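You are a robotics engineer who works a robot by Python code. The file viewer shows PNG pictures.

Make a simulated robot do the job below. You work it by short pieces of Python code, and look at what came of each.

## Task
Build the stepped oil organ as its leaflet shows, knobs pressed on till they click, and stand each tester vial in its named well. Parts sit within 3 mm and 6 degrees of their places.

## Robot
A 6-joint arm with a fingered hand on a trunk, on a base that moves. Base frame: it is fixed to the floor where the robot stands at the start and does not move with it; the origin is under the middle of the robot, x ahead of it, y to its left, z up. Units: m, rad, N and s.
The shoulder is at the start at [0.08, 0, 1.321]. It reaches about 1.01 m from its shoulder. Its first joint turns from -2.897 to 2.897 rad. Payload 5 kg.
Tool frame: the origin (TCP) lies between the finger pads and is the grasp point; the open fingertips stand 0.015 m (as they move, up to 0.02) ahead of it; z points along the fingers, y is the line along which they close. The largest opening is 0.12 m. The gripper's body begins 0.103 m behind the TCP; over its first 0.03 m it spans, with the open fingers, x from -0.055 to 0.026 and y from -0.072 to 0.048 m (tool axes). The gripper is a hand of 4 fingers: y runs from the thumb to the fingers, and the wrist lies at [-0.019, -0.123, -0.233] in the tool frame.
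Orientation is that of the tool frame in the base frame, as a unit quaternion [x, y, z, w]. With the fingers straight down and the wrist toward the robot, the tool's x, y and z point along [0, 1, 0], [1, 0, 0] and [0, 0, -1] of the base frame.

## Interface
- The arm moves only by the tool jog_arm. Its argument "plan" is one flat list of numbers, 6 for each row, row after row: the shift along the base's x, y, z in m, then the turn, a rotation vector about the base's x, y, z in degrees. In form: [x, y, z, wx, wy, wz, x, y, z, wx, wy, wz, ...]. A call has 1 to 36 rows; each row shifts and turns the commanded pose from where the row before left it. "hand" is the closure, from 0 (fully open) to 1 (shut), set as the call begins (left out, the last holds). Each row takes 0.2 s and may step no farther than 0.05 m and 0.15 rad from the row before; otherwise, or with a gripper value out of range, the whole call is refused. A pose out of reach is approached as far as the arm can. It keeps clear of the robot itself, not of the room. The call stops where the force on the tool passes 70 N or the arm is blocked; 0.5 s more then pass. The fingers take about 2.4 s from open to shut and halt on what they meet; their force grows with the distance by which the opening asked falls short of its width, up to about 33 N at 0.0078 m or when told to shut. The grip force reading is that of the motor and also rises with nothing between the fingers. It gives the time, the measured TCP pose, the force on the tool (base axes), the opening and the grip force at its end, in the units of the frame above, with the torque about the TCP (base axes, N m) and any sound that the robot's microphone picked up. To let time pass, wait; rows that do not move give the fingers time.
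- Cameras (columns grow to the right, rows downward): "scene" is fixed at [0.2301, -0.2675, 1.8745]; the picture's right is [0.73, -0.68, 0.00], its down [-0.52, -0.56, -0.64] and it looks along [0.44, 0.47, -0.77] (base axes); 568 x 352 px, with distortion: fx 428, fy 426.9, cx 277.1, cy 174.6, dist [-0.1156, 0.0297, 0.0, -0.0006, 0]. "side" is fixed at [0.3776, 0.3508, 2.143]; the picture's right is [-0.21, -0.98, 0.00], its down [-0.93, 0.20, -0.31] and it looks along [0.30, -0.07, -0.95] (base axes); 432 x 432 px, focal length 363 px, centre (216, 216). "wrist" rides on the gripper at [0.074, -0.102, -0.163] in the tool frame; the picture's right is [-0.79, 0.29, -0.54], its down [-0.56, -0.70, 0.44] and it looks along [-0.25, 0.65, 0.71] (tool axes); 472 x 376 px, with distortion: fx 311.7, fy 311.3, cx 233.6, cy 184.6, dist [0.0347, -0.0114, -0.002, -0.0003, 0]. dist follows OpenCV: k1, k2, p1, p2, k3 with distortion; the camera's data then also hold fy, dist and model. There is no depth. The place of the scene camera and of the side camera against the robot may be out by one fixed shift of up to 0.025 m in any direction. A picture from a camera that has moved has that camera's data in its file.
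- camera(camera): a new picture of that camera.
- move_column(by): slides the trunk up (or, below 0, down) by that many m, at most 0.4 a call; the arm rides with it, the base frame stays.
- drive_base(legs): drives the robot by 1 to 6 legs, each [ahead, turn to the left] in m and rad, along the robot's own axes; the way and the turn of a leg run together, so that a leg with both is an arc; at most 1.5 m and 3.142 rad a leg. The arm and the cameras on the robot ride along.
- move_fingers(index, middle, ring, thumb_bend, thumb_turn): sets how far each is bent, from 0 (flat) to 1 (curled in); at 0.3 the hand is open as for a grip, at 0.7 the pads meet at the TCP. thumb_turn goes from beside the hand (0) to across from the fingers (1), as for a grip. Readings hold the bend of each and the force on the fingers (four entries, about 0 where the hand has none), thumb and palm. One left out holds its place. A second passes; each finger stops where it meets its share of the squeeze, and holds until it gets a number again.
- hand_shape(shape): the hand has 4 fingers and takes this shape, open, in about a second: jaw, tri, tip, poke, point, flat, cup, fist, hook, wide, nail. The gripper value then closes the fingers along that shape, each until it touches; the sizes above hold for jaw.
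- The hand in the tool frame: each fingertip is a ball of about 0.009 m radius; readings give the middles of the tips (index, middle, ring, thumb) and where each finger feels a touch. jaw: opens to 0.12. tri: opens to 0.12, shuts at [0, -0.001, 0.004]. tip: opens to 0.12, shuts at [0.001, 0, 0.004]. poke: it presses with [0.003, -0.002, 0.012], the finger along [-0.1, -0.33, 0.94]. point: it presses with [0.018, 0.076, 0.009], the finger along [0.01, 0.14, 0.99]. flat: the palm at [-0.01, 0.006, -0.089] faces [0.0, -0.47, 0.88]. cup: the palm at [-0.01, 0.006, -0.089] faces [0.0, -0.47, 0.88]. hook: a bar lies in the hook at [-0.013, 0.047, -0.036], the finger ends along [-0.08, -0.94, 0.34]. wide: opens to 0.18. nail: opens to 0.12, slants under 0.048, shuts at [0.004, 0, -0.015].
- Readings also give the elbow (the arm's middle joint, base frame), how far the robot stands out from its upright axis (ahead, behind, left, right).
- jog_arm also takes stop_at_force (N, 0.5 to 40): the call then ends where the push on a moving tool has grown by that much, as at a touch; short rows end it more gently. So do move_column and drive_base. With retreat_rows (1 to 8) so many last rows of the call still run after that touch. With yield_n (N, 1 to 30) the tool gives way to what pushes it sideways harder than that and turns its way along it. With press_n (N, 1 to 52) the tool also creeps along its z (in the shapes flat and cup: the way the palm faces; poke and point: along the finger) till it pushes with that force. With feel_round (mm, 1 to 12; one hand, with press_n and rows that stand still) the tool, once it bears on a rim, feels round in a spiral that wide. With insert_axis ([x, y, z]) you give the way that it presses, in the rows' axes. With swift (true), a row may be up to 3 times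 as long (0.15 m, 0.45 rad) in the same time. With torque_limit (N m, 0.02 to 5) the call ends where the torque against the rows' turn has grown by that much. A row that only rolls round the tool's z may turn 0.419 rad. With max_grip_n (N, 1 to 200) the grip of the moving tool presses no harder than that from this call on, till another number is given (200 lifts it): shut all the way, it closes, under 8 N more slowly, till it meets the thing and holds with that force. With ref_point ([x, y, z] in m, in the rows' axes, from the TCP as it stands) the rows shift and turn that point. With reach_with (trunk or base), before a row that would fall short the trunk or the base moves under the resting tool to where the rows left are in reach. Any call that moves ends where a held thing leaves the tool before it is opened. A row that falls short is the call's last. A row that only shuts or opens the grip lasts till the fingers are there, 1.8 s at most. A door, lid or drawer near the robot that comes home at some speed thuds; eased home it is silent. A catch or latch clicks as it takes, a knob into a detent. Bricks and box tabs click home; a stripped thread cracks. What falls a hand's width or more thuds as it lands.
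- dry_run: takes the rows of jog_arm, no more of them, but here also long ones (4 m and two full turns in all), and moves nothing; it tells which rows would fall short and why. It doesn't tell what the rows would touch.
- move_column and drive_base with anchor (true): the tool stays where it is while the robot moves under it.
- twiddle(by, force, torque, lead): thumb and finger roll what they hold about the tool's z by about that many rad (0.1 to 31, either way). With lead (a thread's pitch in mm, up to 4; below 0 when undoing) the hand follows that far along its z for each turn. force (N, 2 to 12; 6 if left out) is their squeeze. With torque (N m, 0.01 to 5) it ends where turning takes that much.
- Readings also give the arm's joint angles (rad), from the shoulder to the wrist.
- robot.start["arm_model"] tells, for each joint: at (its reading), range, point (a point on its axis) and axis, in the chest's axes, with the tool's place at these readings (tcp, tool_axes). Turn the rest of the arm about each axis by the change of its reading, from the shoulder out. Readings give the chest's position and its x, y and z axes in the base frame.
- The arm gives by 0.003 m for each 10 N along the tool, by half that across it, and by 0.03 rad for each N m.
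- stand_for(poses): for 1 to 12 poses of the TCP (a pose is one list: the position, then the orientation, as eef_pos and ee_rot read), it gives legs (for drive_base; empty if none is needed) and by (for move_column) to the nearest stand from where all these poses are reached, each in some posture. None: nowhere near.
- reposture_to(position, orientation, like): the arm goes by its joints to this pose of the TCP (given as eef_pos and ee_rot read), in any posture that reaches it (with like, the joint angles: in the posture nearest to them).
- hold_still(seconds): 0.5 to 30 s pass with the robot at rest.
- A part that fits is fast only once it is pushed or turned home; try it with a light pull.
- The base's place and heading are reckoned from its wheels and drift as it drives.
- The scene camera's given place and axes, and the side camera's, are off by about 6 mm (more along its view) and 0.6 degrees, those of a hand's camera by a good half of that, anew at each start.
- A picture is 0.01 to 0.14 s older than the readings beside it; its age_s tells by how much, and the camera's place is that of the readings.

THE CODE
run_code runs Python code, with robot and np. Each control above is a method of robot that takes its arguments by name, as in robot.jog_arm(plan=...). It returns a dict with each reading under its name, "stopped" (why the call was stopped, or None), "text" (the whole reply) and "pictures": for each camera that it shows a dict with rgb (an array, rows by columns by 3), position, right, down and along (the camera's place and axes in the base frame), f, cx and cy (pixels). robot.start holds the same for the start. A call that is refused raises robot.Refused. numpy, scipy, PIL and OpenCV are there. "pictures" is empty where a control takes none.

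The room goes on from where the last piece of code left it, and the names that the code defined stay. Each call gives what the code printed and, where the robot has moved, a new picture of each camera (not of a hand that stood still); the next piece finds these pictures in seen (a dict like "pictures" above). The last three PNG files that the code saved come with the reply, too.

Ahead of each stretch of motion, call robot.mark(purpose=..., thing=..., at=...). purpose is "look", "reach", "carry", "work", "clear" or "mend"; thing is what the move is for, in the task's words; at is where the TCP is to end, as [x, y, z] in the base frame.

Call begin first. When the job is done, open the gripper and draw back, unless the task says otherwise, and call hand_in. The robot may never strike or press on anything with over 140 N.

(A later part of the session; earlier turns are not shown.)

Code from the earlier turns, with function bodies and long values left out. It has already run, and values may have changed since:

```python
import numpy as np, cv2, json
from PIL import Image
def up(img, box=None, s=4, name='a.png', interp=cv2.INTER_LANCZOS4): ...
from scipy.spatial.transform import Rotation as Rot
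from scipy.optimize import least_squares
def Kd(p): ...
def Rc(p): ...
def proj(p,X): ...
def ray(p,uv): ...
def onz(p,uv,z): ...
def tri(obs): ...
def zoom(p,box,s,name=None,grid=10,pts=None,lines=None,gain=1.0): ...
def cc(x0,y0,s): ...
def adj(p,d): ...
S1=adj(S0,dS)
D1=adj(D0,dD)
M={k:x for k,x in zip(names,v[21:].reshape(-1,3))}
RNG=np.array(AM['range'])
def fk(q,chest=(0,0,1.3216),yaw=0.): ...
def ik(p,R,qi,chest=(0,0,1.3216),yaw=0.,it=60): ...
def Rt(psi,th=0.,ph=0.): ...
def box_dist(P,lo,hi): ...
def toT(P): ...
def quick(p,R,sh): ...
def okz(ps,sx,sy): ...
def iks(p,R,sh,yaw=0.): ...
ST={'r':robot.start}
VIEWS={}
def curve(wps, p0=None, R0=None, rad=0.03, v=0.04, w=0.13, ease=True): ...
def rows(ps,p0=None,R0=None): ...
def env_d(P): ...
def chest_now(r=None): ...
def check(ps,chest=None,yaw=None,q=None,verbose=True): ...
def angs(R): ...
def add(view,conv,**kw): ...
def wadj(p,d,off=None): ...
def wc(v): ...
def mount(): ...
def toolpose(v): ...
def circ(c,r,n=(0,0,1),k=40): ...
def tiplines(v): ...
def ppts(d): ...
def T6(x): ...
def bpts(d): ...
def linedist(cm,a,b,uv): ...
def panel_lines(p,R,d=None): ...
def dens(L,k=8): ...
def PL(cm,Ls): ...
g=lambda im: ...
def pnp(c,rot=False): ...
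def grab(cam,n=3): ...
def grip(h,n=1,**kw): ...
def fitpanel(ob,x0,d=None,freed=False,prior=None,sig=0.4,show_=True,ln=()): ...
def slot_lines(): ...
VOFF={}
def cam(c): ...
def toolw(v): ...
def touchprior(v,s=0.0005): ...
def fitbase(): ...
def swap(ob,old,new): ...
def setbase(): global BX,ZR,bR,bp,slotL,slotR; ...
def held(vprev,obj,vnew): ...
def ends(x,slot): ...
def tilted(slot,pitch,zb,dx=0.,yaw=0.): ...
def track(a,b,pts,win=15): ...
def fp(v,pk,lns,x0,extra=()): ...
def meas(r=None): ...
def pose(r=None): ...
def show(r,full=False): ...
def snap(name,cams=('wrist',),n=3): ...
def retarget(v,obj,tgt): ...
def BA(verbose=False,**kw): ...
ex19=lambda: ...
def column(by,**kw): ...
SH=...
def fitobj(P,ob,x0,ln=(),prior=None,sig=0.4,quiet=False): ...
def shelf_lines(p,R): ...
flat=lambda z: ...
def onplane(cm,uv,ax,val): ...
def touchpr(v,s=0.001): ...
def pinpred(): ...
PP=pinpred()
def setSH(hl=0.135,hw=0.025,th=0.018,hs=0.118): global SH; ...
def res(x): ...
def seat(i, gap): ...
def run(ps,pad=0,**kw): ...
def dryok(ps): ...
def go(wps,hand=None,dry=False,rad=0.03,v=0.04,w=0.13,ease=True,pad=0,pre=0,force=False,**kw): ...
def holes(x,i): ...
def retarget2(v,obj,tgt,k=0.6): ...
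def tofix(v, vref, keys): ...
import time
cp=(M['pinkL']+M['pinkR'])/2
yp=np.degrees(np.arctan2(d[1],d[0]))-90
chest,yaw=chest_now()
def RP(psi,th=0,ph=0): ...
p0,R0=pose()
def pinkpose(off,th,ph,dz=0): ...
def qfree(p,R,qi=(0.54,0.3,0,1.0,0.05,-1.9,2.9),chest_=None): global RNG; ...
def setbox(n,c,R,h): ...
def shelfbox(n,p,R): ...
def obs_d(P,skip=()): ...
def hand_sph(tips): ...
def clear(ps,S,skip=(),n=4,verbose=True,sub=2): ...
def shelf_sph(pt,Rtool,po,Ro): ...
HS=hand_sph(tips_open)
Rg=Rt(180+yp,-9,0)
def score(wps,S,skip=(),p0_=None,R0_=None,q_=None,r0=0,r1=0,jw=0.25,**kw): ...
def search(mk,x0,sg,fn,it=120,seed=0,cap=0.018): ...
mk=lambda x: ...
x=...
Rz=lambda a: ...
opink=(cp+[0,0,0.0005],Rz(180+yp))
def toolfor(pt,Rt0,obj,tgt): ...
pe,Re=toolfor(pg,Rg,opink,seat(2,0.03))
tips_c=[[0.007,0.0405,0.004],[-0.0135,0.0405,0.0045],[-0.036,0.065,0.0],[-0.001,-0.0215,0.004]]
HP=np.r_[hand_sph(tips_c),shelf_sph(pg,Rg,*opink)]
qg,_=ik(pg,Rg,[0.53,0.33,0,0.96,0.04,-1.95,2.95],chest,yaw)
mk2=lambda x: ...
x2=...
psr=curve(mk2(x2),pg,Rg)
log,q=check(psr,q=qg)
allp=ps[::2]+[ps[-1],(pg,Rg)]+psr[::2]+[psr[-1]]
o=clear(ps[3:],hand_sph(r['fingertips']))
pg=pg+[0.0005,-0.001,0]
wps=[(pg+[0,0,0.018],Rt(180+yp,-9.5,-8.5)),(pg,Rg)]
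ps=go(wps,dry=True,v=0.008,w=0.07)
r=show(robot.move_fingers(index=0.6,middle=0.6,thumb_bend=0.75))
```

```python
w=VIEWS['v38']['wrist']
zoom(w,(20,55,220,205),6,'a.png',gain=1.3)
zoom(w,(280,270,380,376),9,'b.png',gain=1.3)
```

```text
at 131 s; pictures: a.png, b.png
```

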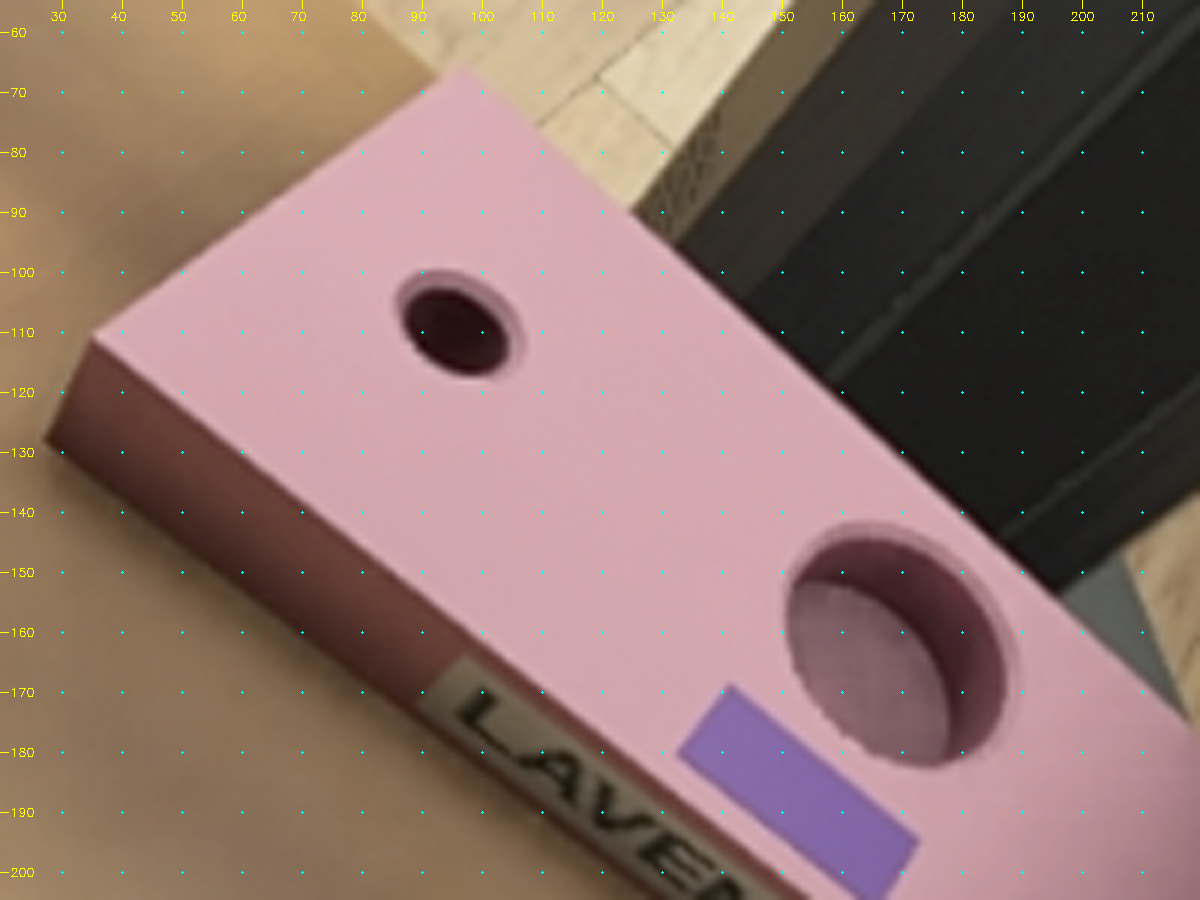

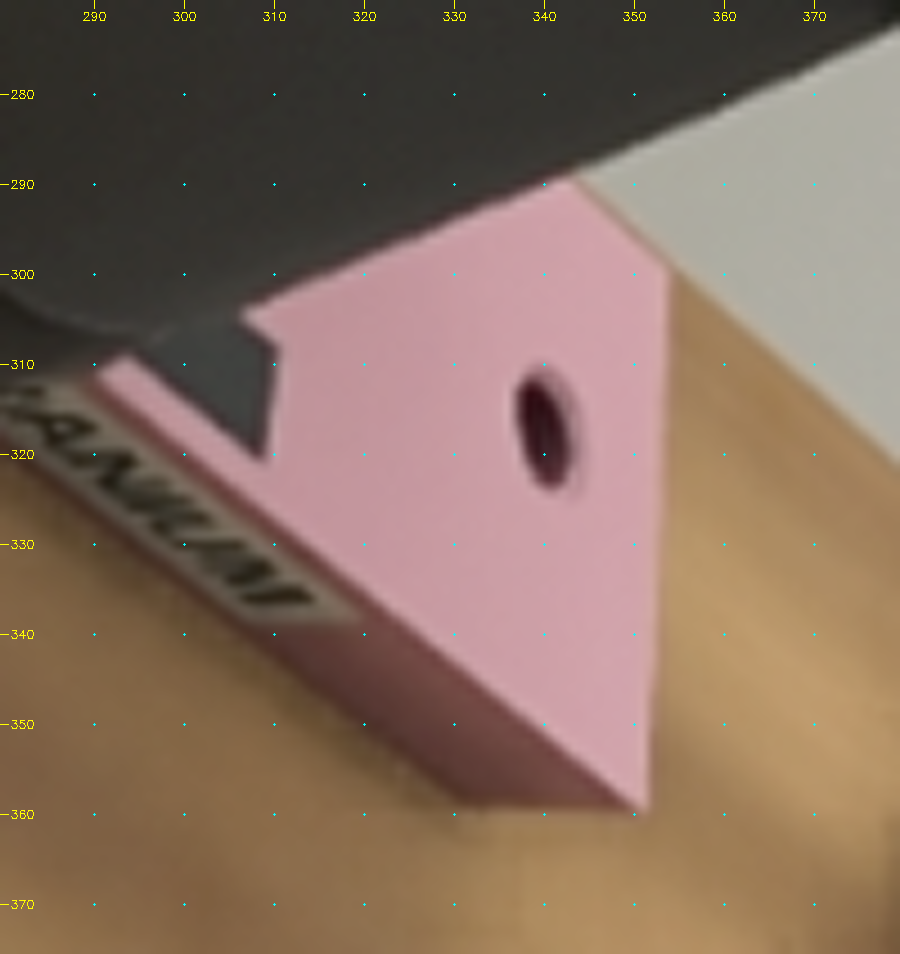

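```python
ca=cc(20,55,6); cb=cc(280,270,9)
PK38={'BL':ca(463,64),'FL':ca(91,337),'FL0':ca(44,441),'hL':ca(459,322),'w1':ca(901,646),'BR':cb(673,272),'FR':cb(650,812),'FR0':cb(470,806),'hR':cb(548,433)}
c38=cam('v38')
x38=fitobj(SH,[(c38,k,uv) for k,uv in PK38.items()],np.r_[opink[0],np.radians(180+yp),0,0])
x38b=fitobj(SH,[(c38,k,uv) for k,uv in PK38.items()],np.r_[opink[0],np.radians(180+yp),0,0],prior=flat(0.8172))
pw,Rw=toolw('v38'); print('in hand',(x38[:3]-pw)@Rw, [np.round((pw+Rw@np.array(t)),4) for t in ST['r']['touch'] if t is not None])
o38=T6(x38)
HP=np.r_[hand_sph(ST['r']['fingertips']),shelf_sph(pw,Rw,*o38)]
pe,Re=retarget('v38',o38,seat(2,0.03)); print(pe,angs(Re))
pc_,Rc_=pose()
mk2=lambda x:[(pc_+[0,0,0.02],Rt(180+yp,-9,-8),0.015),(pc_+[x[12],0,x[13]],Rt(180+yp,-9,x[14]),0.03),(x[0:3],Rt(x[3],-9,x[5]),0.08),(x[6:9],Rt(x[9],-9,x[11]),0.08),(pe,Re)]
x2=search(mk2,[0.62,0.28,0.90,-100,-9,-18,0.635,0.18,0.975,-35,-9,-3,-0.015,0.05,-23],[.012,.015,.008,8,0,3]*2+[0.003,0.003,1.5],lambda w:score(w,HP,('pink',),r0=3),it=300,cap=0.03)
psr=go(mk2(x2),dry=True); clear(psr[5:],HP,('pink',),n=6); log,q=check(psr); print(np.round(log[:,3],2))
```

```text
p [0.6434 0.3242 0.8173] ypr [175.63  -0.65   0.05] sd mm [0.3 0.2 0.4] [0.15 0.47 0.19] res [-0.8  0.1  0.  -0.2  0.2 -1.  -0.3  0.8  0.6  0.1 -0.1  0.6 -0.7 -0.3  0.2 -0.4  0.5  0.4]
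p [0.6433 0.3241 0.8173] ypr [175.62  -0.01   0.01] sd mm [0.2 0.1 0.3] [0.09 0.06 0.06] res [-1.   0.4  0.2 -0.4  0.1 -1.  -0.3  0.8  0.4  0.1 -0.3  0.6 -0.4 -0.4  0.6 -0.3  0.6  0.3  0.1 -0.1  0. ]
in hand [-0.003   0.0164  0.0018] [array([0.6173, 0.3135, 0.8112]), array([0.6191, 0.3386, 0.8147]), array([0.6687, 0.321 , 0.8153])]
[0.6824 0.0058 0.9735] [-1.99 -9.04 -0.65]
[   0.583    0.26     0.892 -108.587   -9.      -6.537    0.603    0.158    0.987  -39.503   -9.      13.88    -0.018    0.017  -24.162] (np.float64(0.014272431620818982), 19, 0.016300000000000002, np.float64(0.05715253743099913))
rows 31 ikerr 0.0000 maxdq 0.31 limit margin 0.03 min|q6| 0.91 leaflet 0.025 wall 0.211 arm-table 0.206 q [ 1.29  0.17  0.    1.65  0.42 -1.33 -0.98]
would fall short: row 20, 21, 22, 23, 24, 25 (row 20: the arm would meet the robot's body; short by 0.005 m and 0.052 rad; another posture of the arm reaches the last pose; with reach_with the robot looks for a place from which the rows are in reach)
fingertips at the last pose, as now bent (base frame): [[0.73, 0.014, 0.965], [0.729, -0.01, 0.969], [0.746, -0.031, 0.978], [0.667, 0.007, 0.97]]
dry ok False
  clear mm (thing,row,sphere): [(11.1, 'table', np.float64(0.0), 0), (16.3, 'brown', np.float64(4.5), 59), (17.4, 'sideR3', np.float64(25.0), 47), (17.5, 'sideL3', np.float64(25.0), 58), (19.2, 'plate', np.float64(1.5), 59), (23.9, 'slotL', np.float64(2.5), 59)]
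rows 31 ikerr 0.0000 maxdq 0.31 limit margin 0.03 min|q6| 0.91 leaflet 0.025 wall 0.211 arm-table 0.206 q [ 1.29  0.17  0.    1.65  0.42 -1.33 -0.98]
[1.97 1.97 1.91 1.83 1.83 1.86 1.9  1.92 1.93 1.94 1.94 1.93 1.92 1.89 1.85 1.8  1.73 1.64 1.55 1.44 1.32 1.19 1.06 0.95 0.91 0.95 1.04 1.15 1.25 1.3  1.33]
at 131 s; pictures: scene, wrist, side
```

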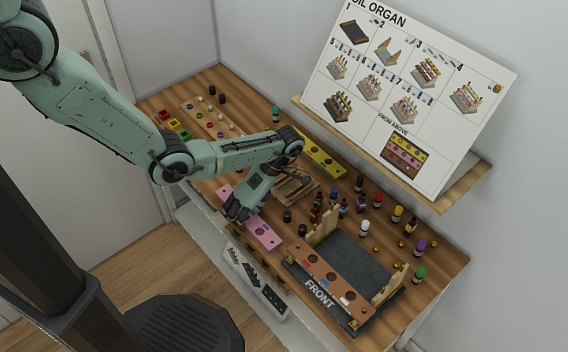

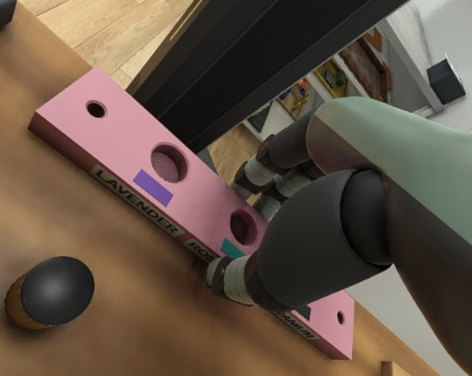

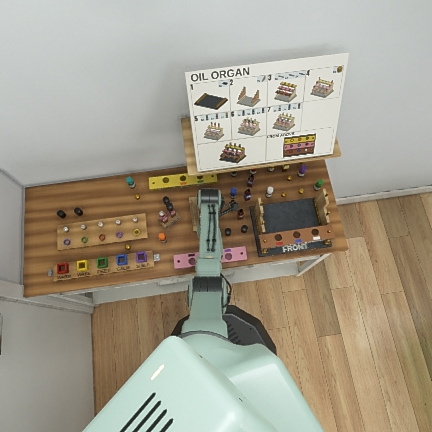

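```python
def qtraj(ps,q=None,ch=None):
    c_,y_=chest_now(); c_=c_ if ch is None else ch
    q=np.array(ST['r']['joint angles'] if q is None else q,float); o=[];es=[]
    for p,R in ps:
        q,e=ik(p,R,q,c_,y_); o.append(q); es.append(e)
    return np.array(o),np.array(es)
Q_,_=qtraj(psr); print(np.round(Q_[16:28],2))
def clear_rows(ps,S,skip=()):
    P=np.concatenate([p+S[:,:3]@R.T for p,R in ps]); rr=np.tile(S[:,3],len(ps))
    d=np.min([v for v in obs_d(P,skip).values()],0)-rr
    return d.reshape(len(ps),-1).min(1)
def score2(wps,S,skip=(),p0_=None,R0_=None,q_=None,want=0.025,q2min=-0.15,ramp=(0.4,0.4),ch=None,jm=0.05):
    if p0_ is None: p0_,R0_=pose()
    ps=curve(wps,p0_,R0_,ease=False,v=0.025,w=0.12); Q,e=qtraj(ps,q_,ch)
    d=clear_rows([(p0_,R0_)]+ps,S,skip); P=np.array([p0_]+[p for p,_ in ps]); s=np.r_[0,np.cumsum(np.linalg.norm(np.diff(P,axis=0),axis=1))]
    need=np.minimum(want,np.minimum(d[0]+ramp[0]*s,d[-1]+ramp[1]*(s[-1]-s)))
    mar=np.minimum(Q-RNG[:,0],RNG[:,1]-Q)[:,[0,1,3,4,5,6]].min(1)
    pen=np.maximum(need-d,0).max()*1000+np.maximum(need-d,0).mean()*1000+e.max()*3000+np.maximum(np.minimum(jm,min(mar[0],mar[-1]))-mar,0).max()*200+np.maximum(q2min-Q[:,1],0).max()*200+np.maximum(0.35-np.abs(Q[:,5]),0).max()*50
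    L=s[-1]+0.15*sum(Rot.from_matrix(b[1]@a[1].T).magnitude() for a,b in zip(ps[:-1],ps[1:]))
    return pen+L*20,round(pen,2),round(L,3)
def search2(mk,x0,sg,fn,it=200,seed=0):
    rng=np.random.default_rng(seed); x=np.array(x0,float); b=fn(mk(x))
    for i in range(it):
        y=x+rng.normal(size=len(x))*np.array(sg)*(rng.random(len(x))<0.4)*(1 if i<it*0.6 else 0.4); s=fn(mk(y))
        if s[0]<b[0]: x,b=y,s
    print(np.round(x,3).tolist(),b); return x
t0=time.time()
x2=search2(mk2,[0.64,0.29,0.90,-100,-9,-18,0.66,0.18,0.985,-35,-9,-5,-0.012,0.05,-23],[.012,.015,.008,8,0,3]*2+[0.003,0.003,1.5],lambda w:score2(w,HP,('pink',),want=0.028),it=400)
print(time.time()-t0)
psr=go(mk2(x2),dry=True); print(np.round(clear_rows(psr,HP,('pink',))*1000)); clear(psr[6:],HP,('pink',),n=6); print(np.round(qtraj(psr)[0][:,[1,5]].T,2))
```

```text
[[ 0.48 -0.2   0.    1.89 -0.62 -1.73  1.37]
 [ 0.49 -0.23  0.    1.94 -0.65 -1.64  1.26]
 [ 0.5  -0.27  0.    1.98 -0.66 -1.55  1.15]
 [ 0.54 -0.31  0.    2.02 -0.67 -1.44  1.03]
 [ 0.58 -0.34  0.    2.06 -0.65 -1.32  0.9 ]
 [ 0.65 -0.38  0.    2.1  -0.61 -1.19  0.75]
 [ 0.73 -0.41  0.    2.13 -0.53 -1.06  0.57]
 [ 0.84 -0.41  0.    2.14 -0.38 -0.95  0.33]
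 [ 0.96 -0.38  0.    2.13 -0.18 -0.91  0.02]
 [ 1.08 -0.32  0.    2.1   0.04 -0.95 -0.28]
 [ 1.17 -0.21  0.    2.03  0.2  -1.04 -0.51]
 [ 1.23 -0.09  0.    1.93  0.3  -1.15 -0.69]]
[0.63, 0.313, 0.888, -123.29, -9.0, -22.064, 0.617, 0.14, 1.025, -17.643, -9.0, -8.704, -0.02, 0.04, -17.832] (np.float64(19.139447027888988), np.float64(0.03), np.float64(0.956))
46.12943124771118
rows 31 ikerr 0.0000 maxdq 0.23 limit margin 0.03 min|q6| 1.33 leaflet 0.025 wall 0.211 arm-table 0.206 q [ 1.29  0.17  0.    1.65  0.42 -1.33 -0.98]
dry ok True
[ 2. 12. 21. 28. 31. 34. 33. 29. 28. 27. 29. 34. 34. 34. 35. 40. 49. 56. 58. 57. 58. 62. 65. 69. 72. 69. 65. 53. 35. 23. 17.]
  clear mm (thing,row,sphere): [(17.4, 'sideR3', np.float64(24.0), 47), (17.5, 'sideL3', np.float64(24.0), 58), (27.0, 'cap3', np.float64(3.0), 59), (27.8, 'cap4', np.float64(2.0), 45), (28.4, 'pinR3', np.float64(24.0), 47), (28.5, 'pinL3', np.float64(24.0), 58)]
[[ 0.28  0.2   0.07  0.02  0.02  0.01  0.   -0.01 -0.02 -0.03 -0.04 -0.05 -0.06 -0.07 -0.08 -0.09 -0.1  -0.12 -0.13 -0.13 -0.14 -0.14 -0.14 -0.14 -0.12 -0.09
  -0.04  0.02  0.09  0.14  0.17]
 [-1.97 -1.98 -1.96 -1.96 -1.97 -1.97 -1.98 -1.97 -1.97 -1.96 -1.94 -1.93 -1.91 -1.88 -1.85 -1.82 -1.78 -1.73 -1.69 -1.65 -1.61 -1.58 -1.55 -1.54 -1.53 -1.51
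  -1.48 -1.44 -1.38 -1.34 -1.33]]
at 131 s; pictures: scene, wrist, side
```

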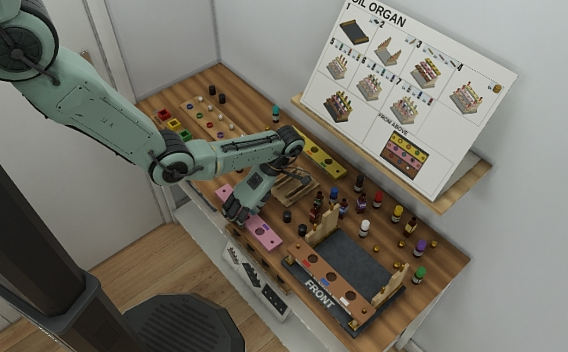

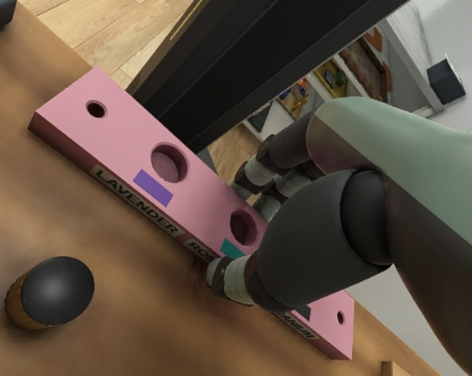

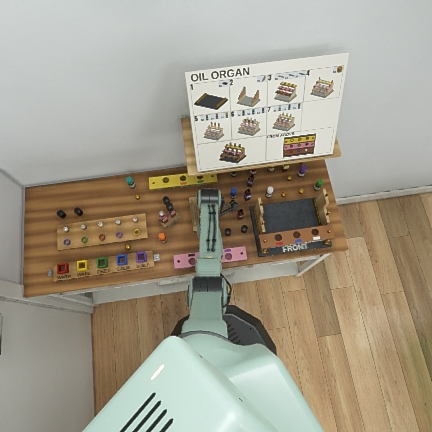

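```python
robot.mark(purpose='carry',thing='pink shelf',at=[float(v) for v in pe+[0,0,-0.0575]])
psr=go(mk2(x2),dry=True,v=0.035,w=0.12)
r=run(psr[:4]); print(r['finger forces'])
snap('v39',n=1)
keys=['hL','hR','FL','w1','FR']
tr=track(VIEWS['v38']['wrist']['rgb'],VIEWS['v39']['wrist']['rgb'],[PK38[k] for k in keys]); dv=tr-np.array([PK38[k] for k in keys]); print(np.round(dv,1))
if r['gripper_force']>12 and np.abs(dv[:2]).max()<12:
    r=run(psr[4:],pad=1); print(r['finger forces'],r['fingertips'])
    snap('v40',('wrist','scene','side'))
    o40=held('v38',o38,'v40')
    zoom(VIEWS['v40']['wrist'],(0,0,472,376),2.5,'c.png',grid=0,lines=PL(cam('v40'),shelf_lines(*o40)),pts=proj(cam('v40'),[M[k] for k in ('L1','L2','L3','R1','R2','R3','white','red','sqR','blue')]))
```

```text
rows 34 ikerr 0.0000 maxdq 0.22 limit margin 0.03 min|q6| 1.33 leaflet 0.024 wall 0.210 arm-table 0.205 q [ 1.29  0.17  0.    1.65  0.42 -1.33 -0.98]
dry ok True
t 132.5 stop: None p [0.6389 0.3203 0.86  ] ang [179.54  -8.93 -18.42] F [0.3, 0.0, -1.7] T [-0.03, -0.03, -0.02] w 0.0494 gf 17.2
    touch : [[0.0098, 0.0419, 0.006], [-0.0155, 0.0423, 0.007], None, [-0.0006, -0.0079, 0.0043]]
    meas-cmd [-0.1  0.8  2. ] [-0.18 -0.61 -0.19]
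[10.1, 7.9, 0.0, 0.0, 17.5, 0.0]
[[  0.2  -0.4]
 [ -4.3  -2.5]
 [ -0.    1.2]
 [  0.1  -0.7]
 [-43.2 -28.8]]
t 138.9 stop: None p [0.6818 0.0069 0.9734] ang [-2.04 -9.12 -1.35] F [-0.4, 0.1, -2.1] T [0.02, 0.01, 0.02] w 0.0492 gf 18.0
    touch : [[0.0099, 0.0418, 0.0063], [-0.0144, 0.0429, 0.0071], None, [-0.0016, -0.0078, 0.0041]]
    meas-cmd [-0.6  1.2 -0.1] [-0.06  0.69 -0.16]
[9.7, 7.7, 0.1, 0.0, 17.4, 0.0] [[0.0105, 0.0474, 0.0058], [-0.015, 0.0498, 0.0067], [-0.0357, 0.0648, 0.0003], [-0.0009, -0.0148, 0.0038]]
at 139 s; pictures: scene, wrist, side, c.png
```

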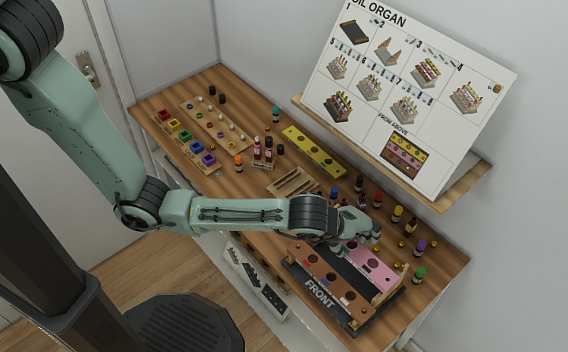

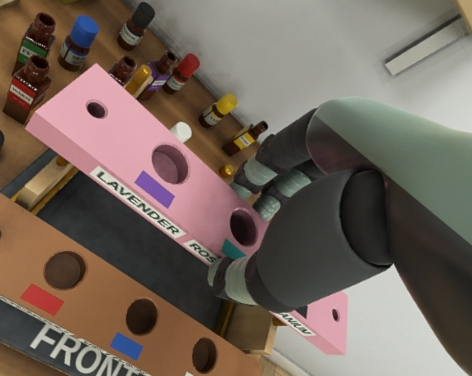

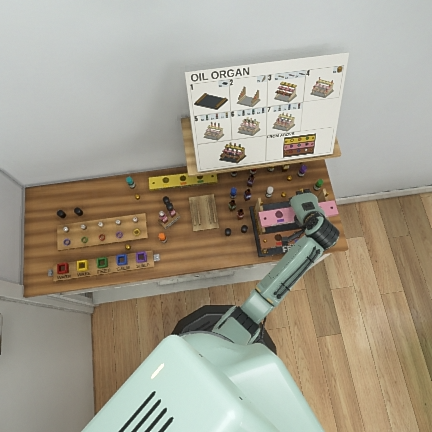

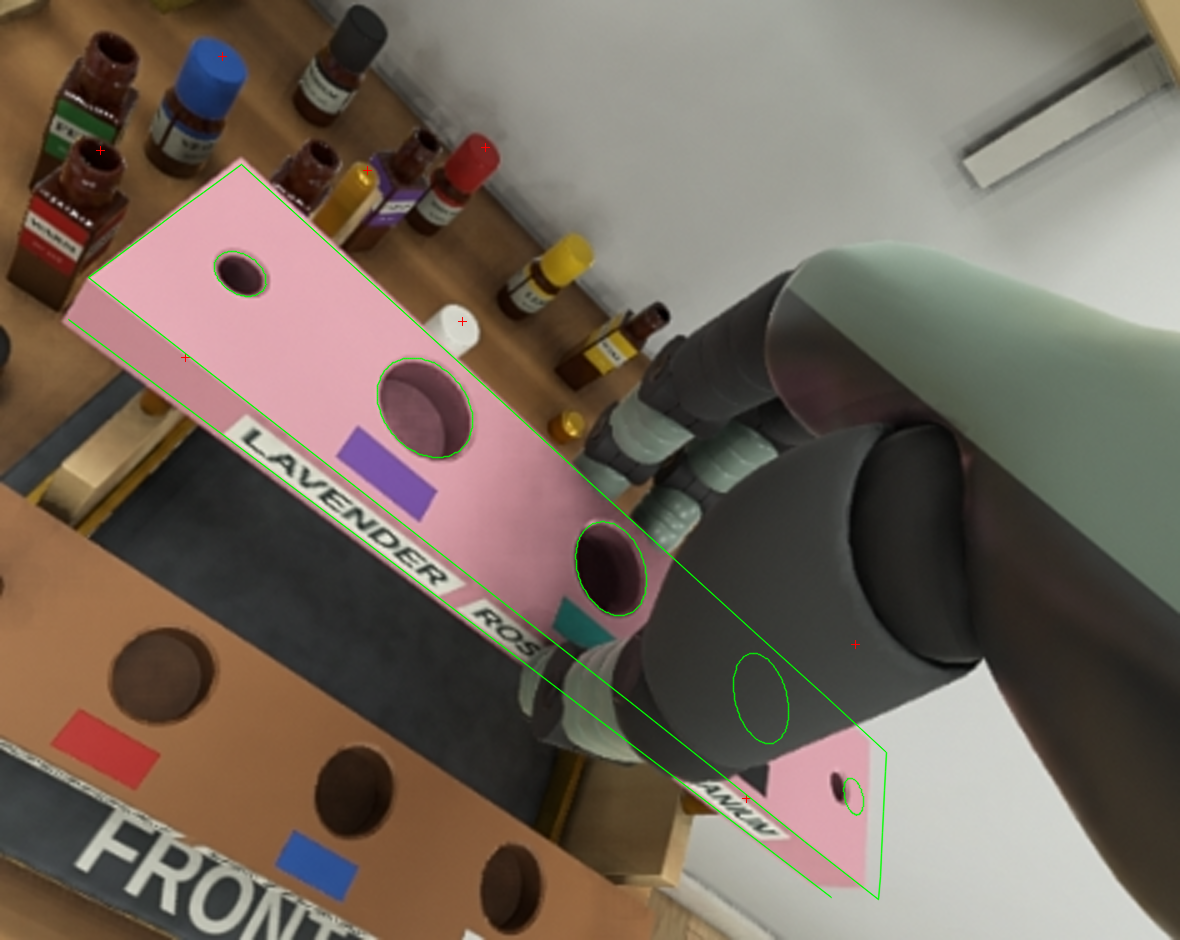

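```python
V=VIEWS['v40']; w=V['wrist']
a=zoom(w,(0,5,220,205),5.5,None,gain=1.2); Image.fromarray(a).save('a.png')
b=zoom(w,(270,270,380,376),8,None,gain=1.2)
d=zoom(V['side'],(250,190,350,250),8,None)
H=b.shape[0]+d.shape[0]; im=np.zeros((H,900,3),np.uint8); im[:b.shape[0],:b.shape[1]]=b; im[b.shape[0]:,:d.shape[1]]=d; Image.fromarray(im).save('b.png'); print(b.shape)
zoom(V['scene'],(275,215,425,335),8,'c.png')
```

```text
(848, 880, 3)
at 139 s; pictures: a.png, b.png, c.png
```

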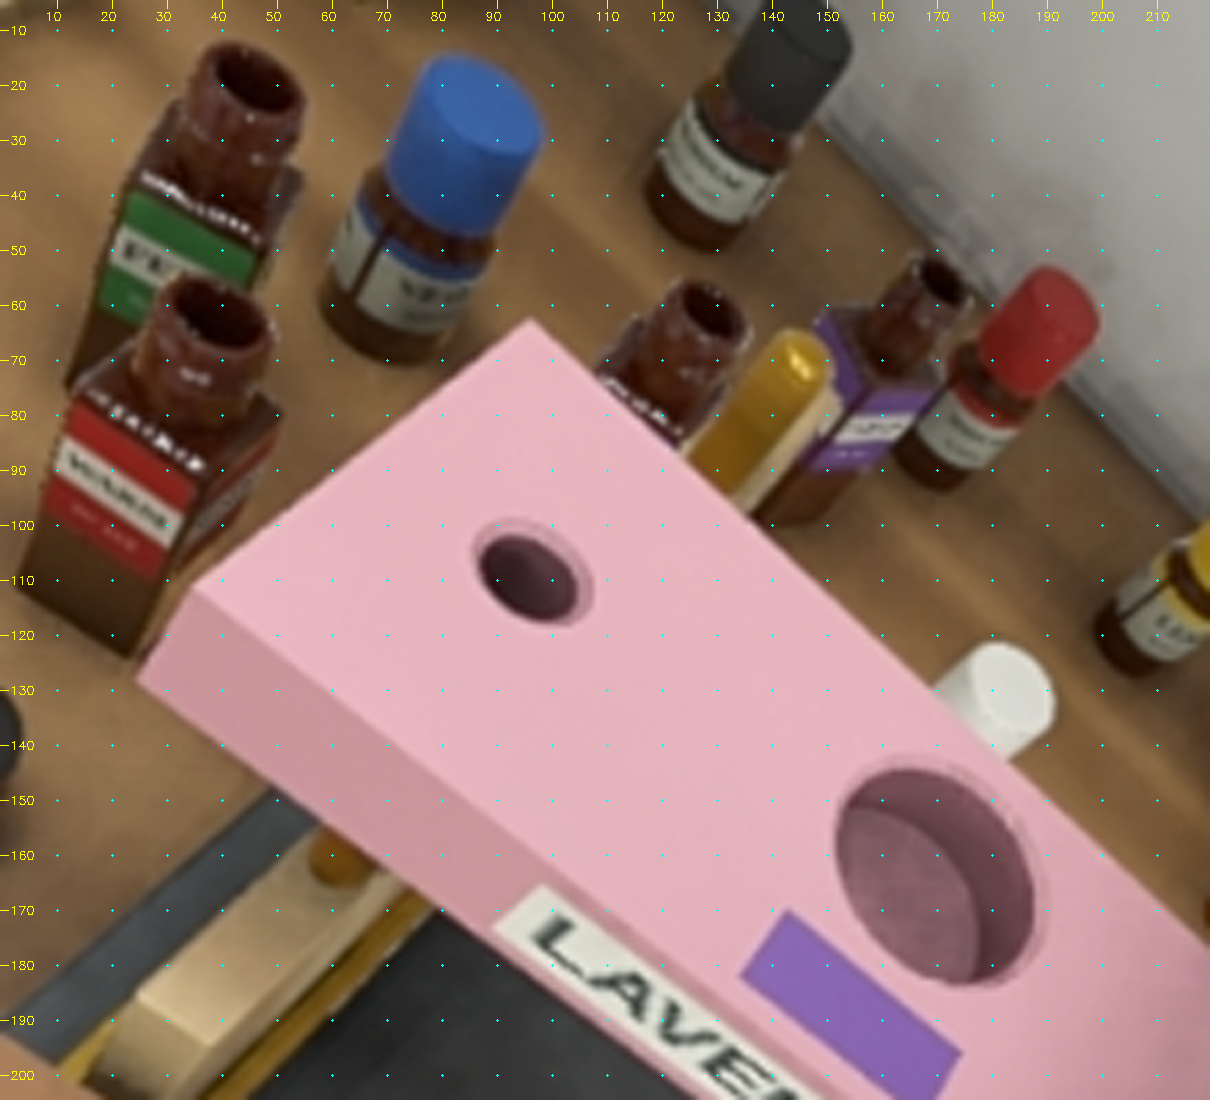

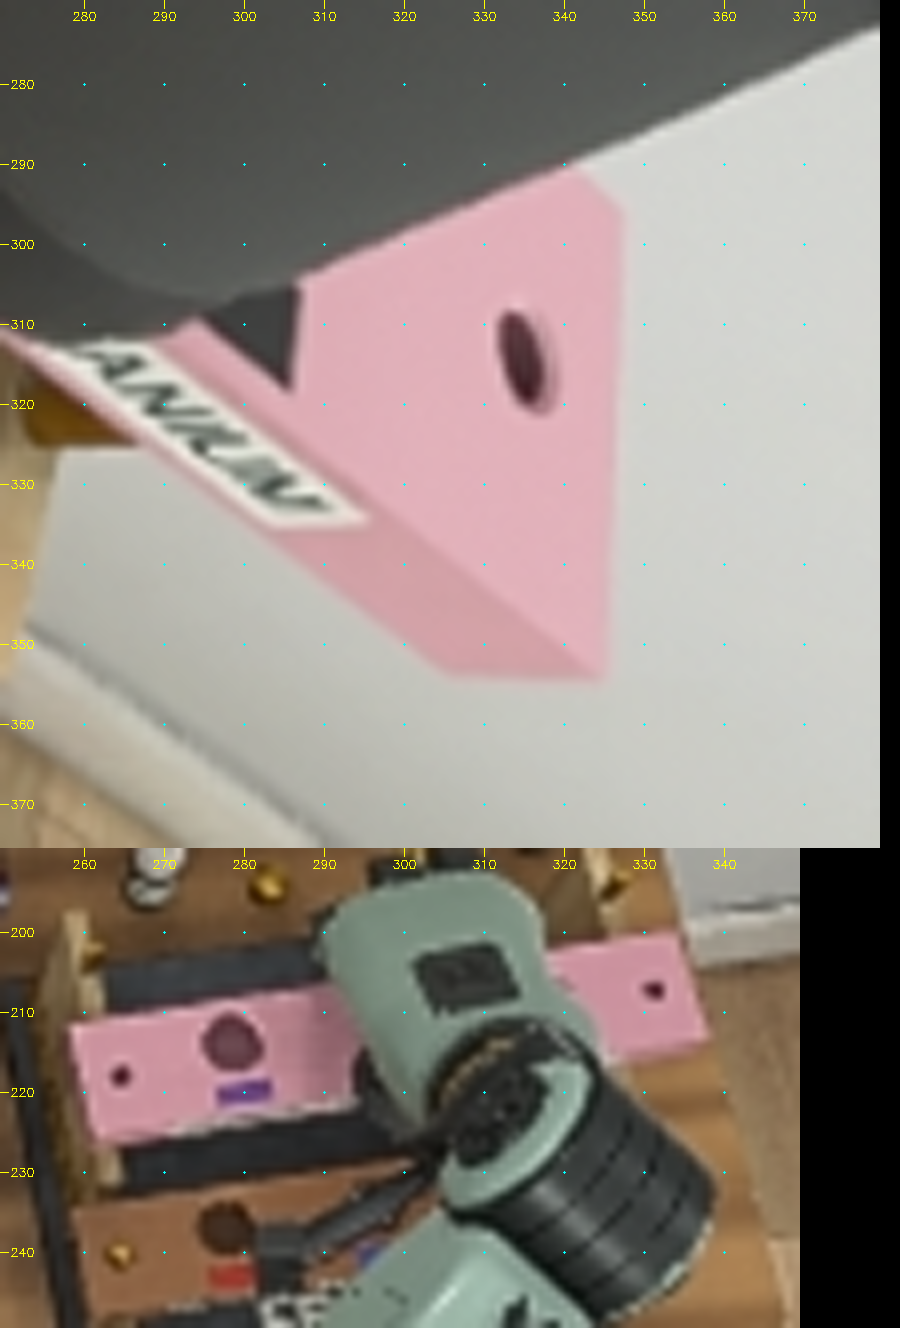

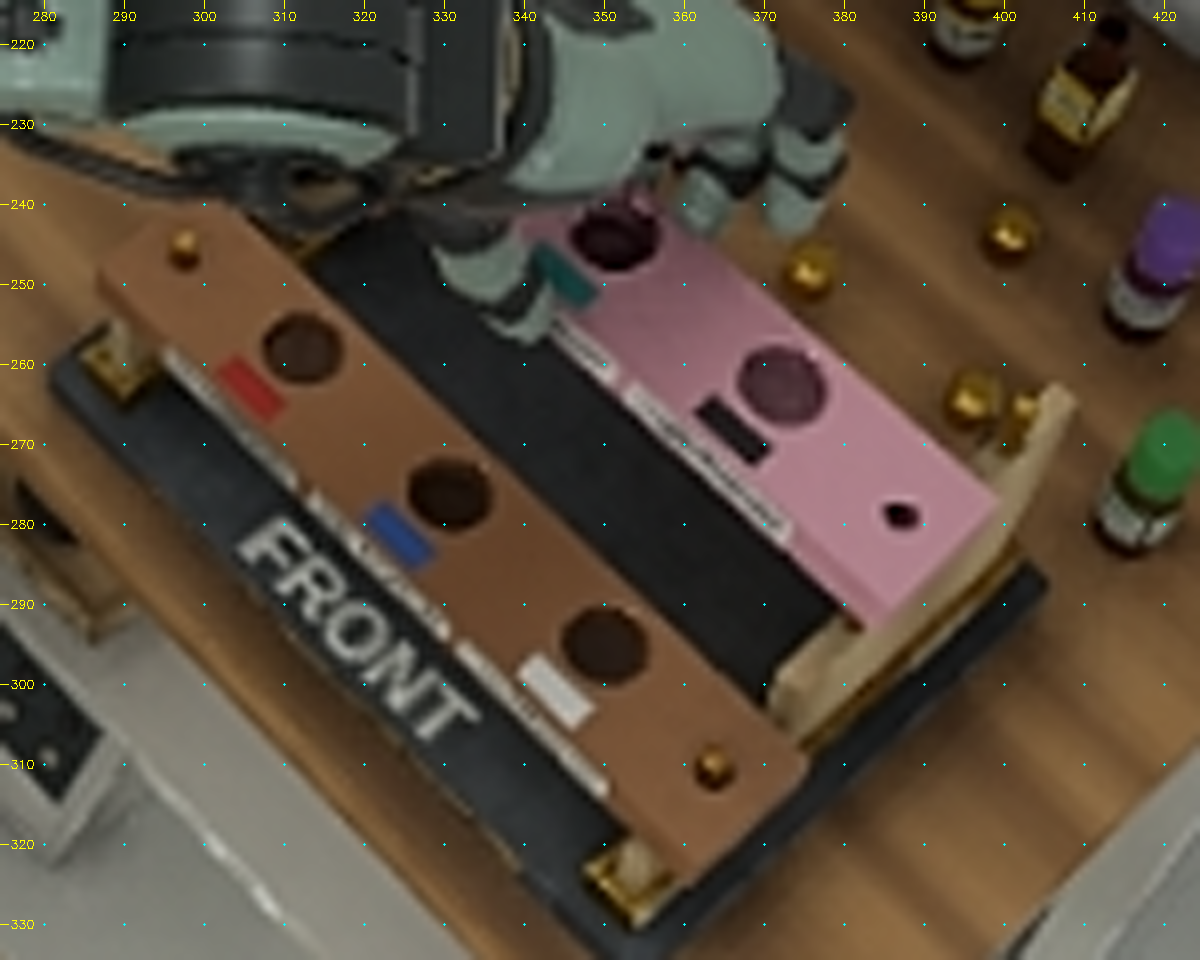

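```python
ca=cc(0,5,5.5); cb=cc(270,270,8); cD=cc(250,190,8); cS=cc(275,215,8)
add('v40',ca,sqG=(255,80),sqR=(219,314),blue=(484,102),sqB=(713,313),sqP=(942,282),red=(1066,301),white=(1013,686),L3=(806,350))
import io,contextlib
def quiet(f,*a,**k):
    s=io.StringIO()
    with contextlib.redirect_stdout(s): r=f(*a,**k)
    return s.getvalue()
def camfit(v,obs,sp=0.0008,sr=0.0008,sig=0.3):
    # pose offset of one wrist view from known landmarks
    c0=wc(v); X=np.array([M[k] if isinstance(k,str) else k for k,_ in obs]); U=np.array([u for _,u in obs])
    f=lambda d:np.r_[((proj(adj(c0,d),X)-U)/sig).ravel(),d[:3]/sp,d[3:]/sr]
    s=least_squares(f,np.zeros(6),loss='soft_l1',f_scale=2,x_scale=0.001); VOFF[v]=s.x
    print(v,'off',np.round(s.x*1000,1),'res',np.round(s.fun[:-6]*sig,1))
t=quiet(BA); print([l for l in t.splitlines() if l.startswith(('v40','v35','cost'))])
PK40={'BL':ca(531,318),'FL':ca(193,587),'FL0':ca(135,680),'hL':ca(532,572),'w1':ca(939,869),'BR':cb(624,212),'FR':cb(607,682),'FR0':cb(451,675),'hR':cb(529,362)}
obW=[(cam('v40'),k,uv) for k,uv in PK40.items()]
obF=[(D1,'hL',cD(121,228)),(D1,'hR',cD(655,142)),(D1,'w1',cD(233,195)),(S1,'hR',cS(901,515)),(S1,'w3',cS(782,385)),(S1,'w2',cS(617,237))]
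x0_=np.r_[o40[0],Rot.from_matrix(o40[1]).as_euler('ZYX')]
xa=fitobj(SH,obW,x0_); holes(xa,2)
x40=fitobj(SH,obW+obF+obF,x0_); holes(x40,2)
print(M['L2']-PP['L2'],M['R2']-PP['R2'])
```

```text
['cost 136.6 hand-eye [-0.0004  0.0012  0.0007 -0.0075 -0.0022 -0.0002] sd [0.0005 0.0006 0.0013 0.0009 0.0009 0.0009] drift [-0.0007  0.0022 -0.0004] intr [-0. -0. -0.]', 'v35 5 rms 0.21 [-0.   0.8  1.4 -0.  -0.3  0.4] []', 'v40 8 rms 0.27 [ 0.4  0.2  0.6  0.3 -0.6 -0.2] []']
p [0.6986 0.0026 0.972 ] ypr [-1.44  0.62  2.38] sd mm [0.3 0.2 0.5] [0.19 0.5  0.23] res [-0.9  0.1 -0.4 -0.2  0.6 -0.9 -0.   0.2  1.3  0.7  0.1  0.8 -0.4 -0.2  0.4 -0.1 -0.1 -0.2]
L hole bottom - pin tip (mm) [-4.6  1.2 33. ]
R hole bottom - pin tip (mm) [ 2.1  1.9 23.2]
p [0.6989 0.0026 0.9718] ypr [-1.52  0.54  2.26] sd mm [0.3 0.1 0.4] [0.17 0.54 0.22] res [-0.8  0.3 -0.2 -0.2  0.9 -1.   0.   0.2  1.2  0.6  0.2  0.7 -0.4 -0.3  0.4 -0.2 -0.1 -0.3  0.1  0.   0.1  0.1  0.   0.2 -0.2  0.1 -0.1  0.1 -0.8 -0.4  0.1
  0.   0.1  0.1  0.   0.2 -0.2  0.1 -0.1  0.1 -0.8 -0.4]
L hole bottom - pin tip (mm) [-4.1  1.2 32.5]
R hole bottom - pin tip (mm) [ 2.2  1.9 23.2]
[-0.     -0.0004 -0.    ] [-0.0001 -0.0004 -0.0002]
at 139 s; pictures: none, as the robot has not moved
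```

```python
PP['L2']=M['L2'].copy(); PP['R2']=M['R2'].copy()
o40=T6(x40)
pn,Rn=retarget('v40',o40,seat(2,0.004)); print(pn,angs(Rn))
r=go([(pn+[0,0,0.012],Rn,0.006),(pn,Rn)],v=0.01,w=0.03,pad=1,stop_at_force=5)
snap('v41',('wrist','scene','side'))
o41=held('v40',o40,'v41'); x41=np.r_[o41[0],Rot.from_matrix(o41[1]).as_euler('ZYX')]; holes(x41,2)
V=VIEWS['v41']; w=V['wrist']
tr=track(VIEWS['v40']['wrist']['rgb'],w['rgb'],[PK40[k] for k in ('hL','w1','hR')],win=11); print(tr-np.array([PK40[k] for k in ('hL','w1','hR')]))
zoom(w,(0,0,240,205),5,'a.png',gain=1.2,pts=proj(cam('v41'),[M[k] for k in ('L3','white','red','sqR','blue','sqG','sqB','sqP')]))
d=zoom(V['side'],(250,190,350,250),10,'b.png',pts=proj(D1,[o41[0]+o41[1]@np.array(SH[k]) for k in ('hL','hR','w1')]))
zoom(V['scene'],(275,215,425,335),8,'c.png',pts=proj(S1,[o41[0]+o41[1]@np.array(SH[k]) for k in ('w2','hR','w3')]))
```

```text
[0.6833 0.0053 0.9493] [ -3.63 -11.29  -0.08]
rows 4 ikerr 0.0000 maxdq 0.04 limit margin 0.70 min|q6| 1.22 leaflet 0.084 wall 0.273 arm-table 0.317 q [ 1.28  0.14  0.    1.62  0.4  -1.22 -0.98]
t 140.3 stop: None p [0.6837 0.0069 0.9501] ang [ -3.72 -11.07  -0.42] F [1.1, 0.2, -1.3] T [0.05, 0.04, -0.01] w 0.0492 gf 17.6
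    touch : [[0.0094, 0.042, 0.0066], [-0.0158, 0.0428, 0.0074], None, [-0.0015, -0.008, 0.0039]]
    meas-cmd [0.3 1.5 0.7] [ 0.24  0.31 -0.16]
L hole bottom - pin tip (mm) [1.  0.3 5.5]
R hole bottom - pin tip (mm) [1.1 0.7 4.4]
[[ 1.1038  0.8619]
 [-0.1367 -0.1441]
 [-0.0358 -0.0459]]
at 140 s; pictures: scene, wrist, side, a.png, b.png, c.png
```

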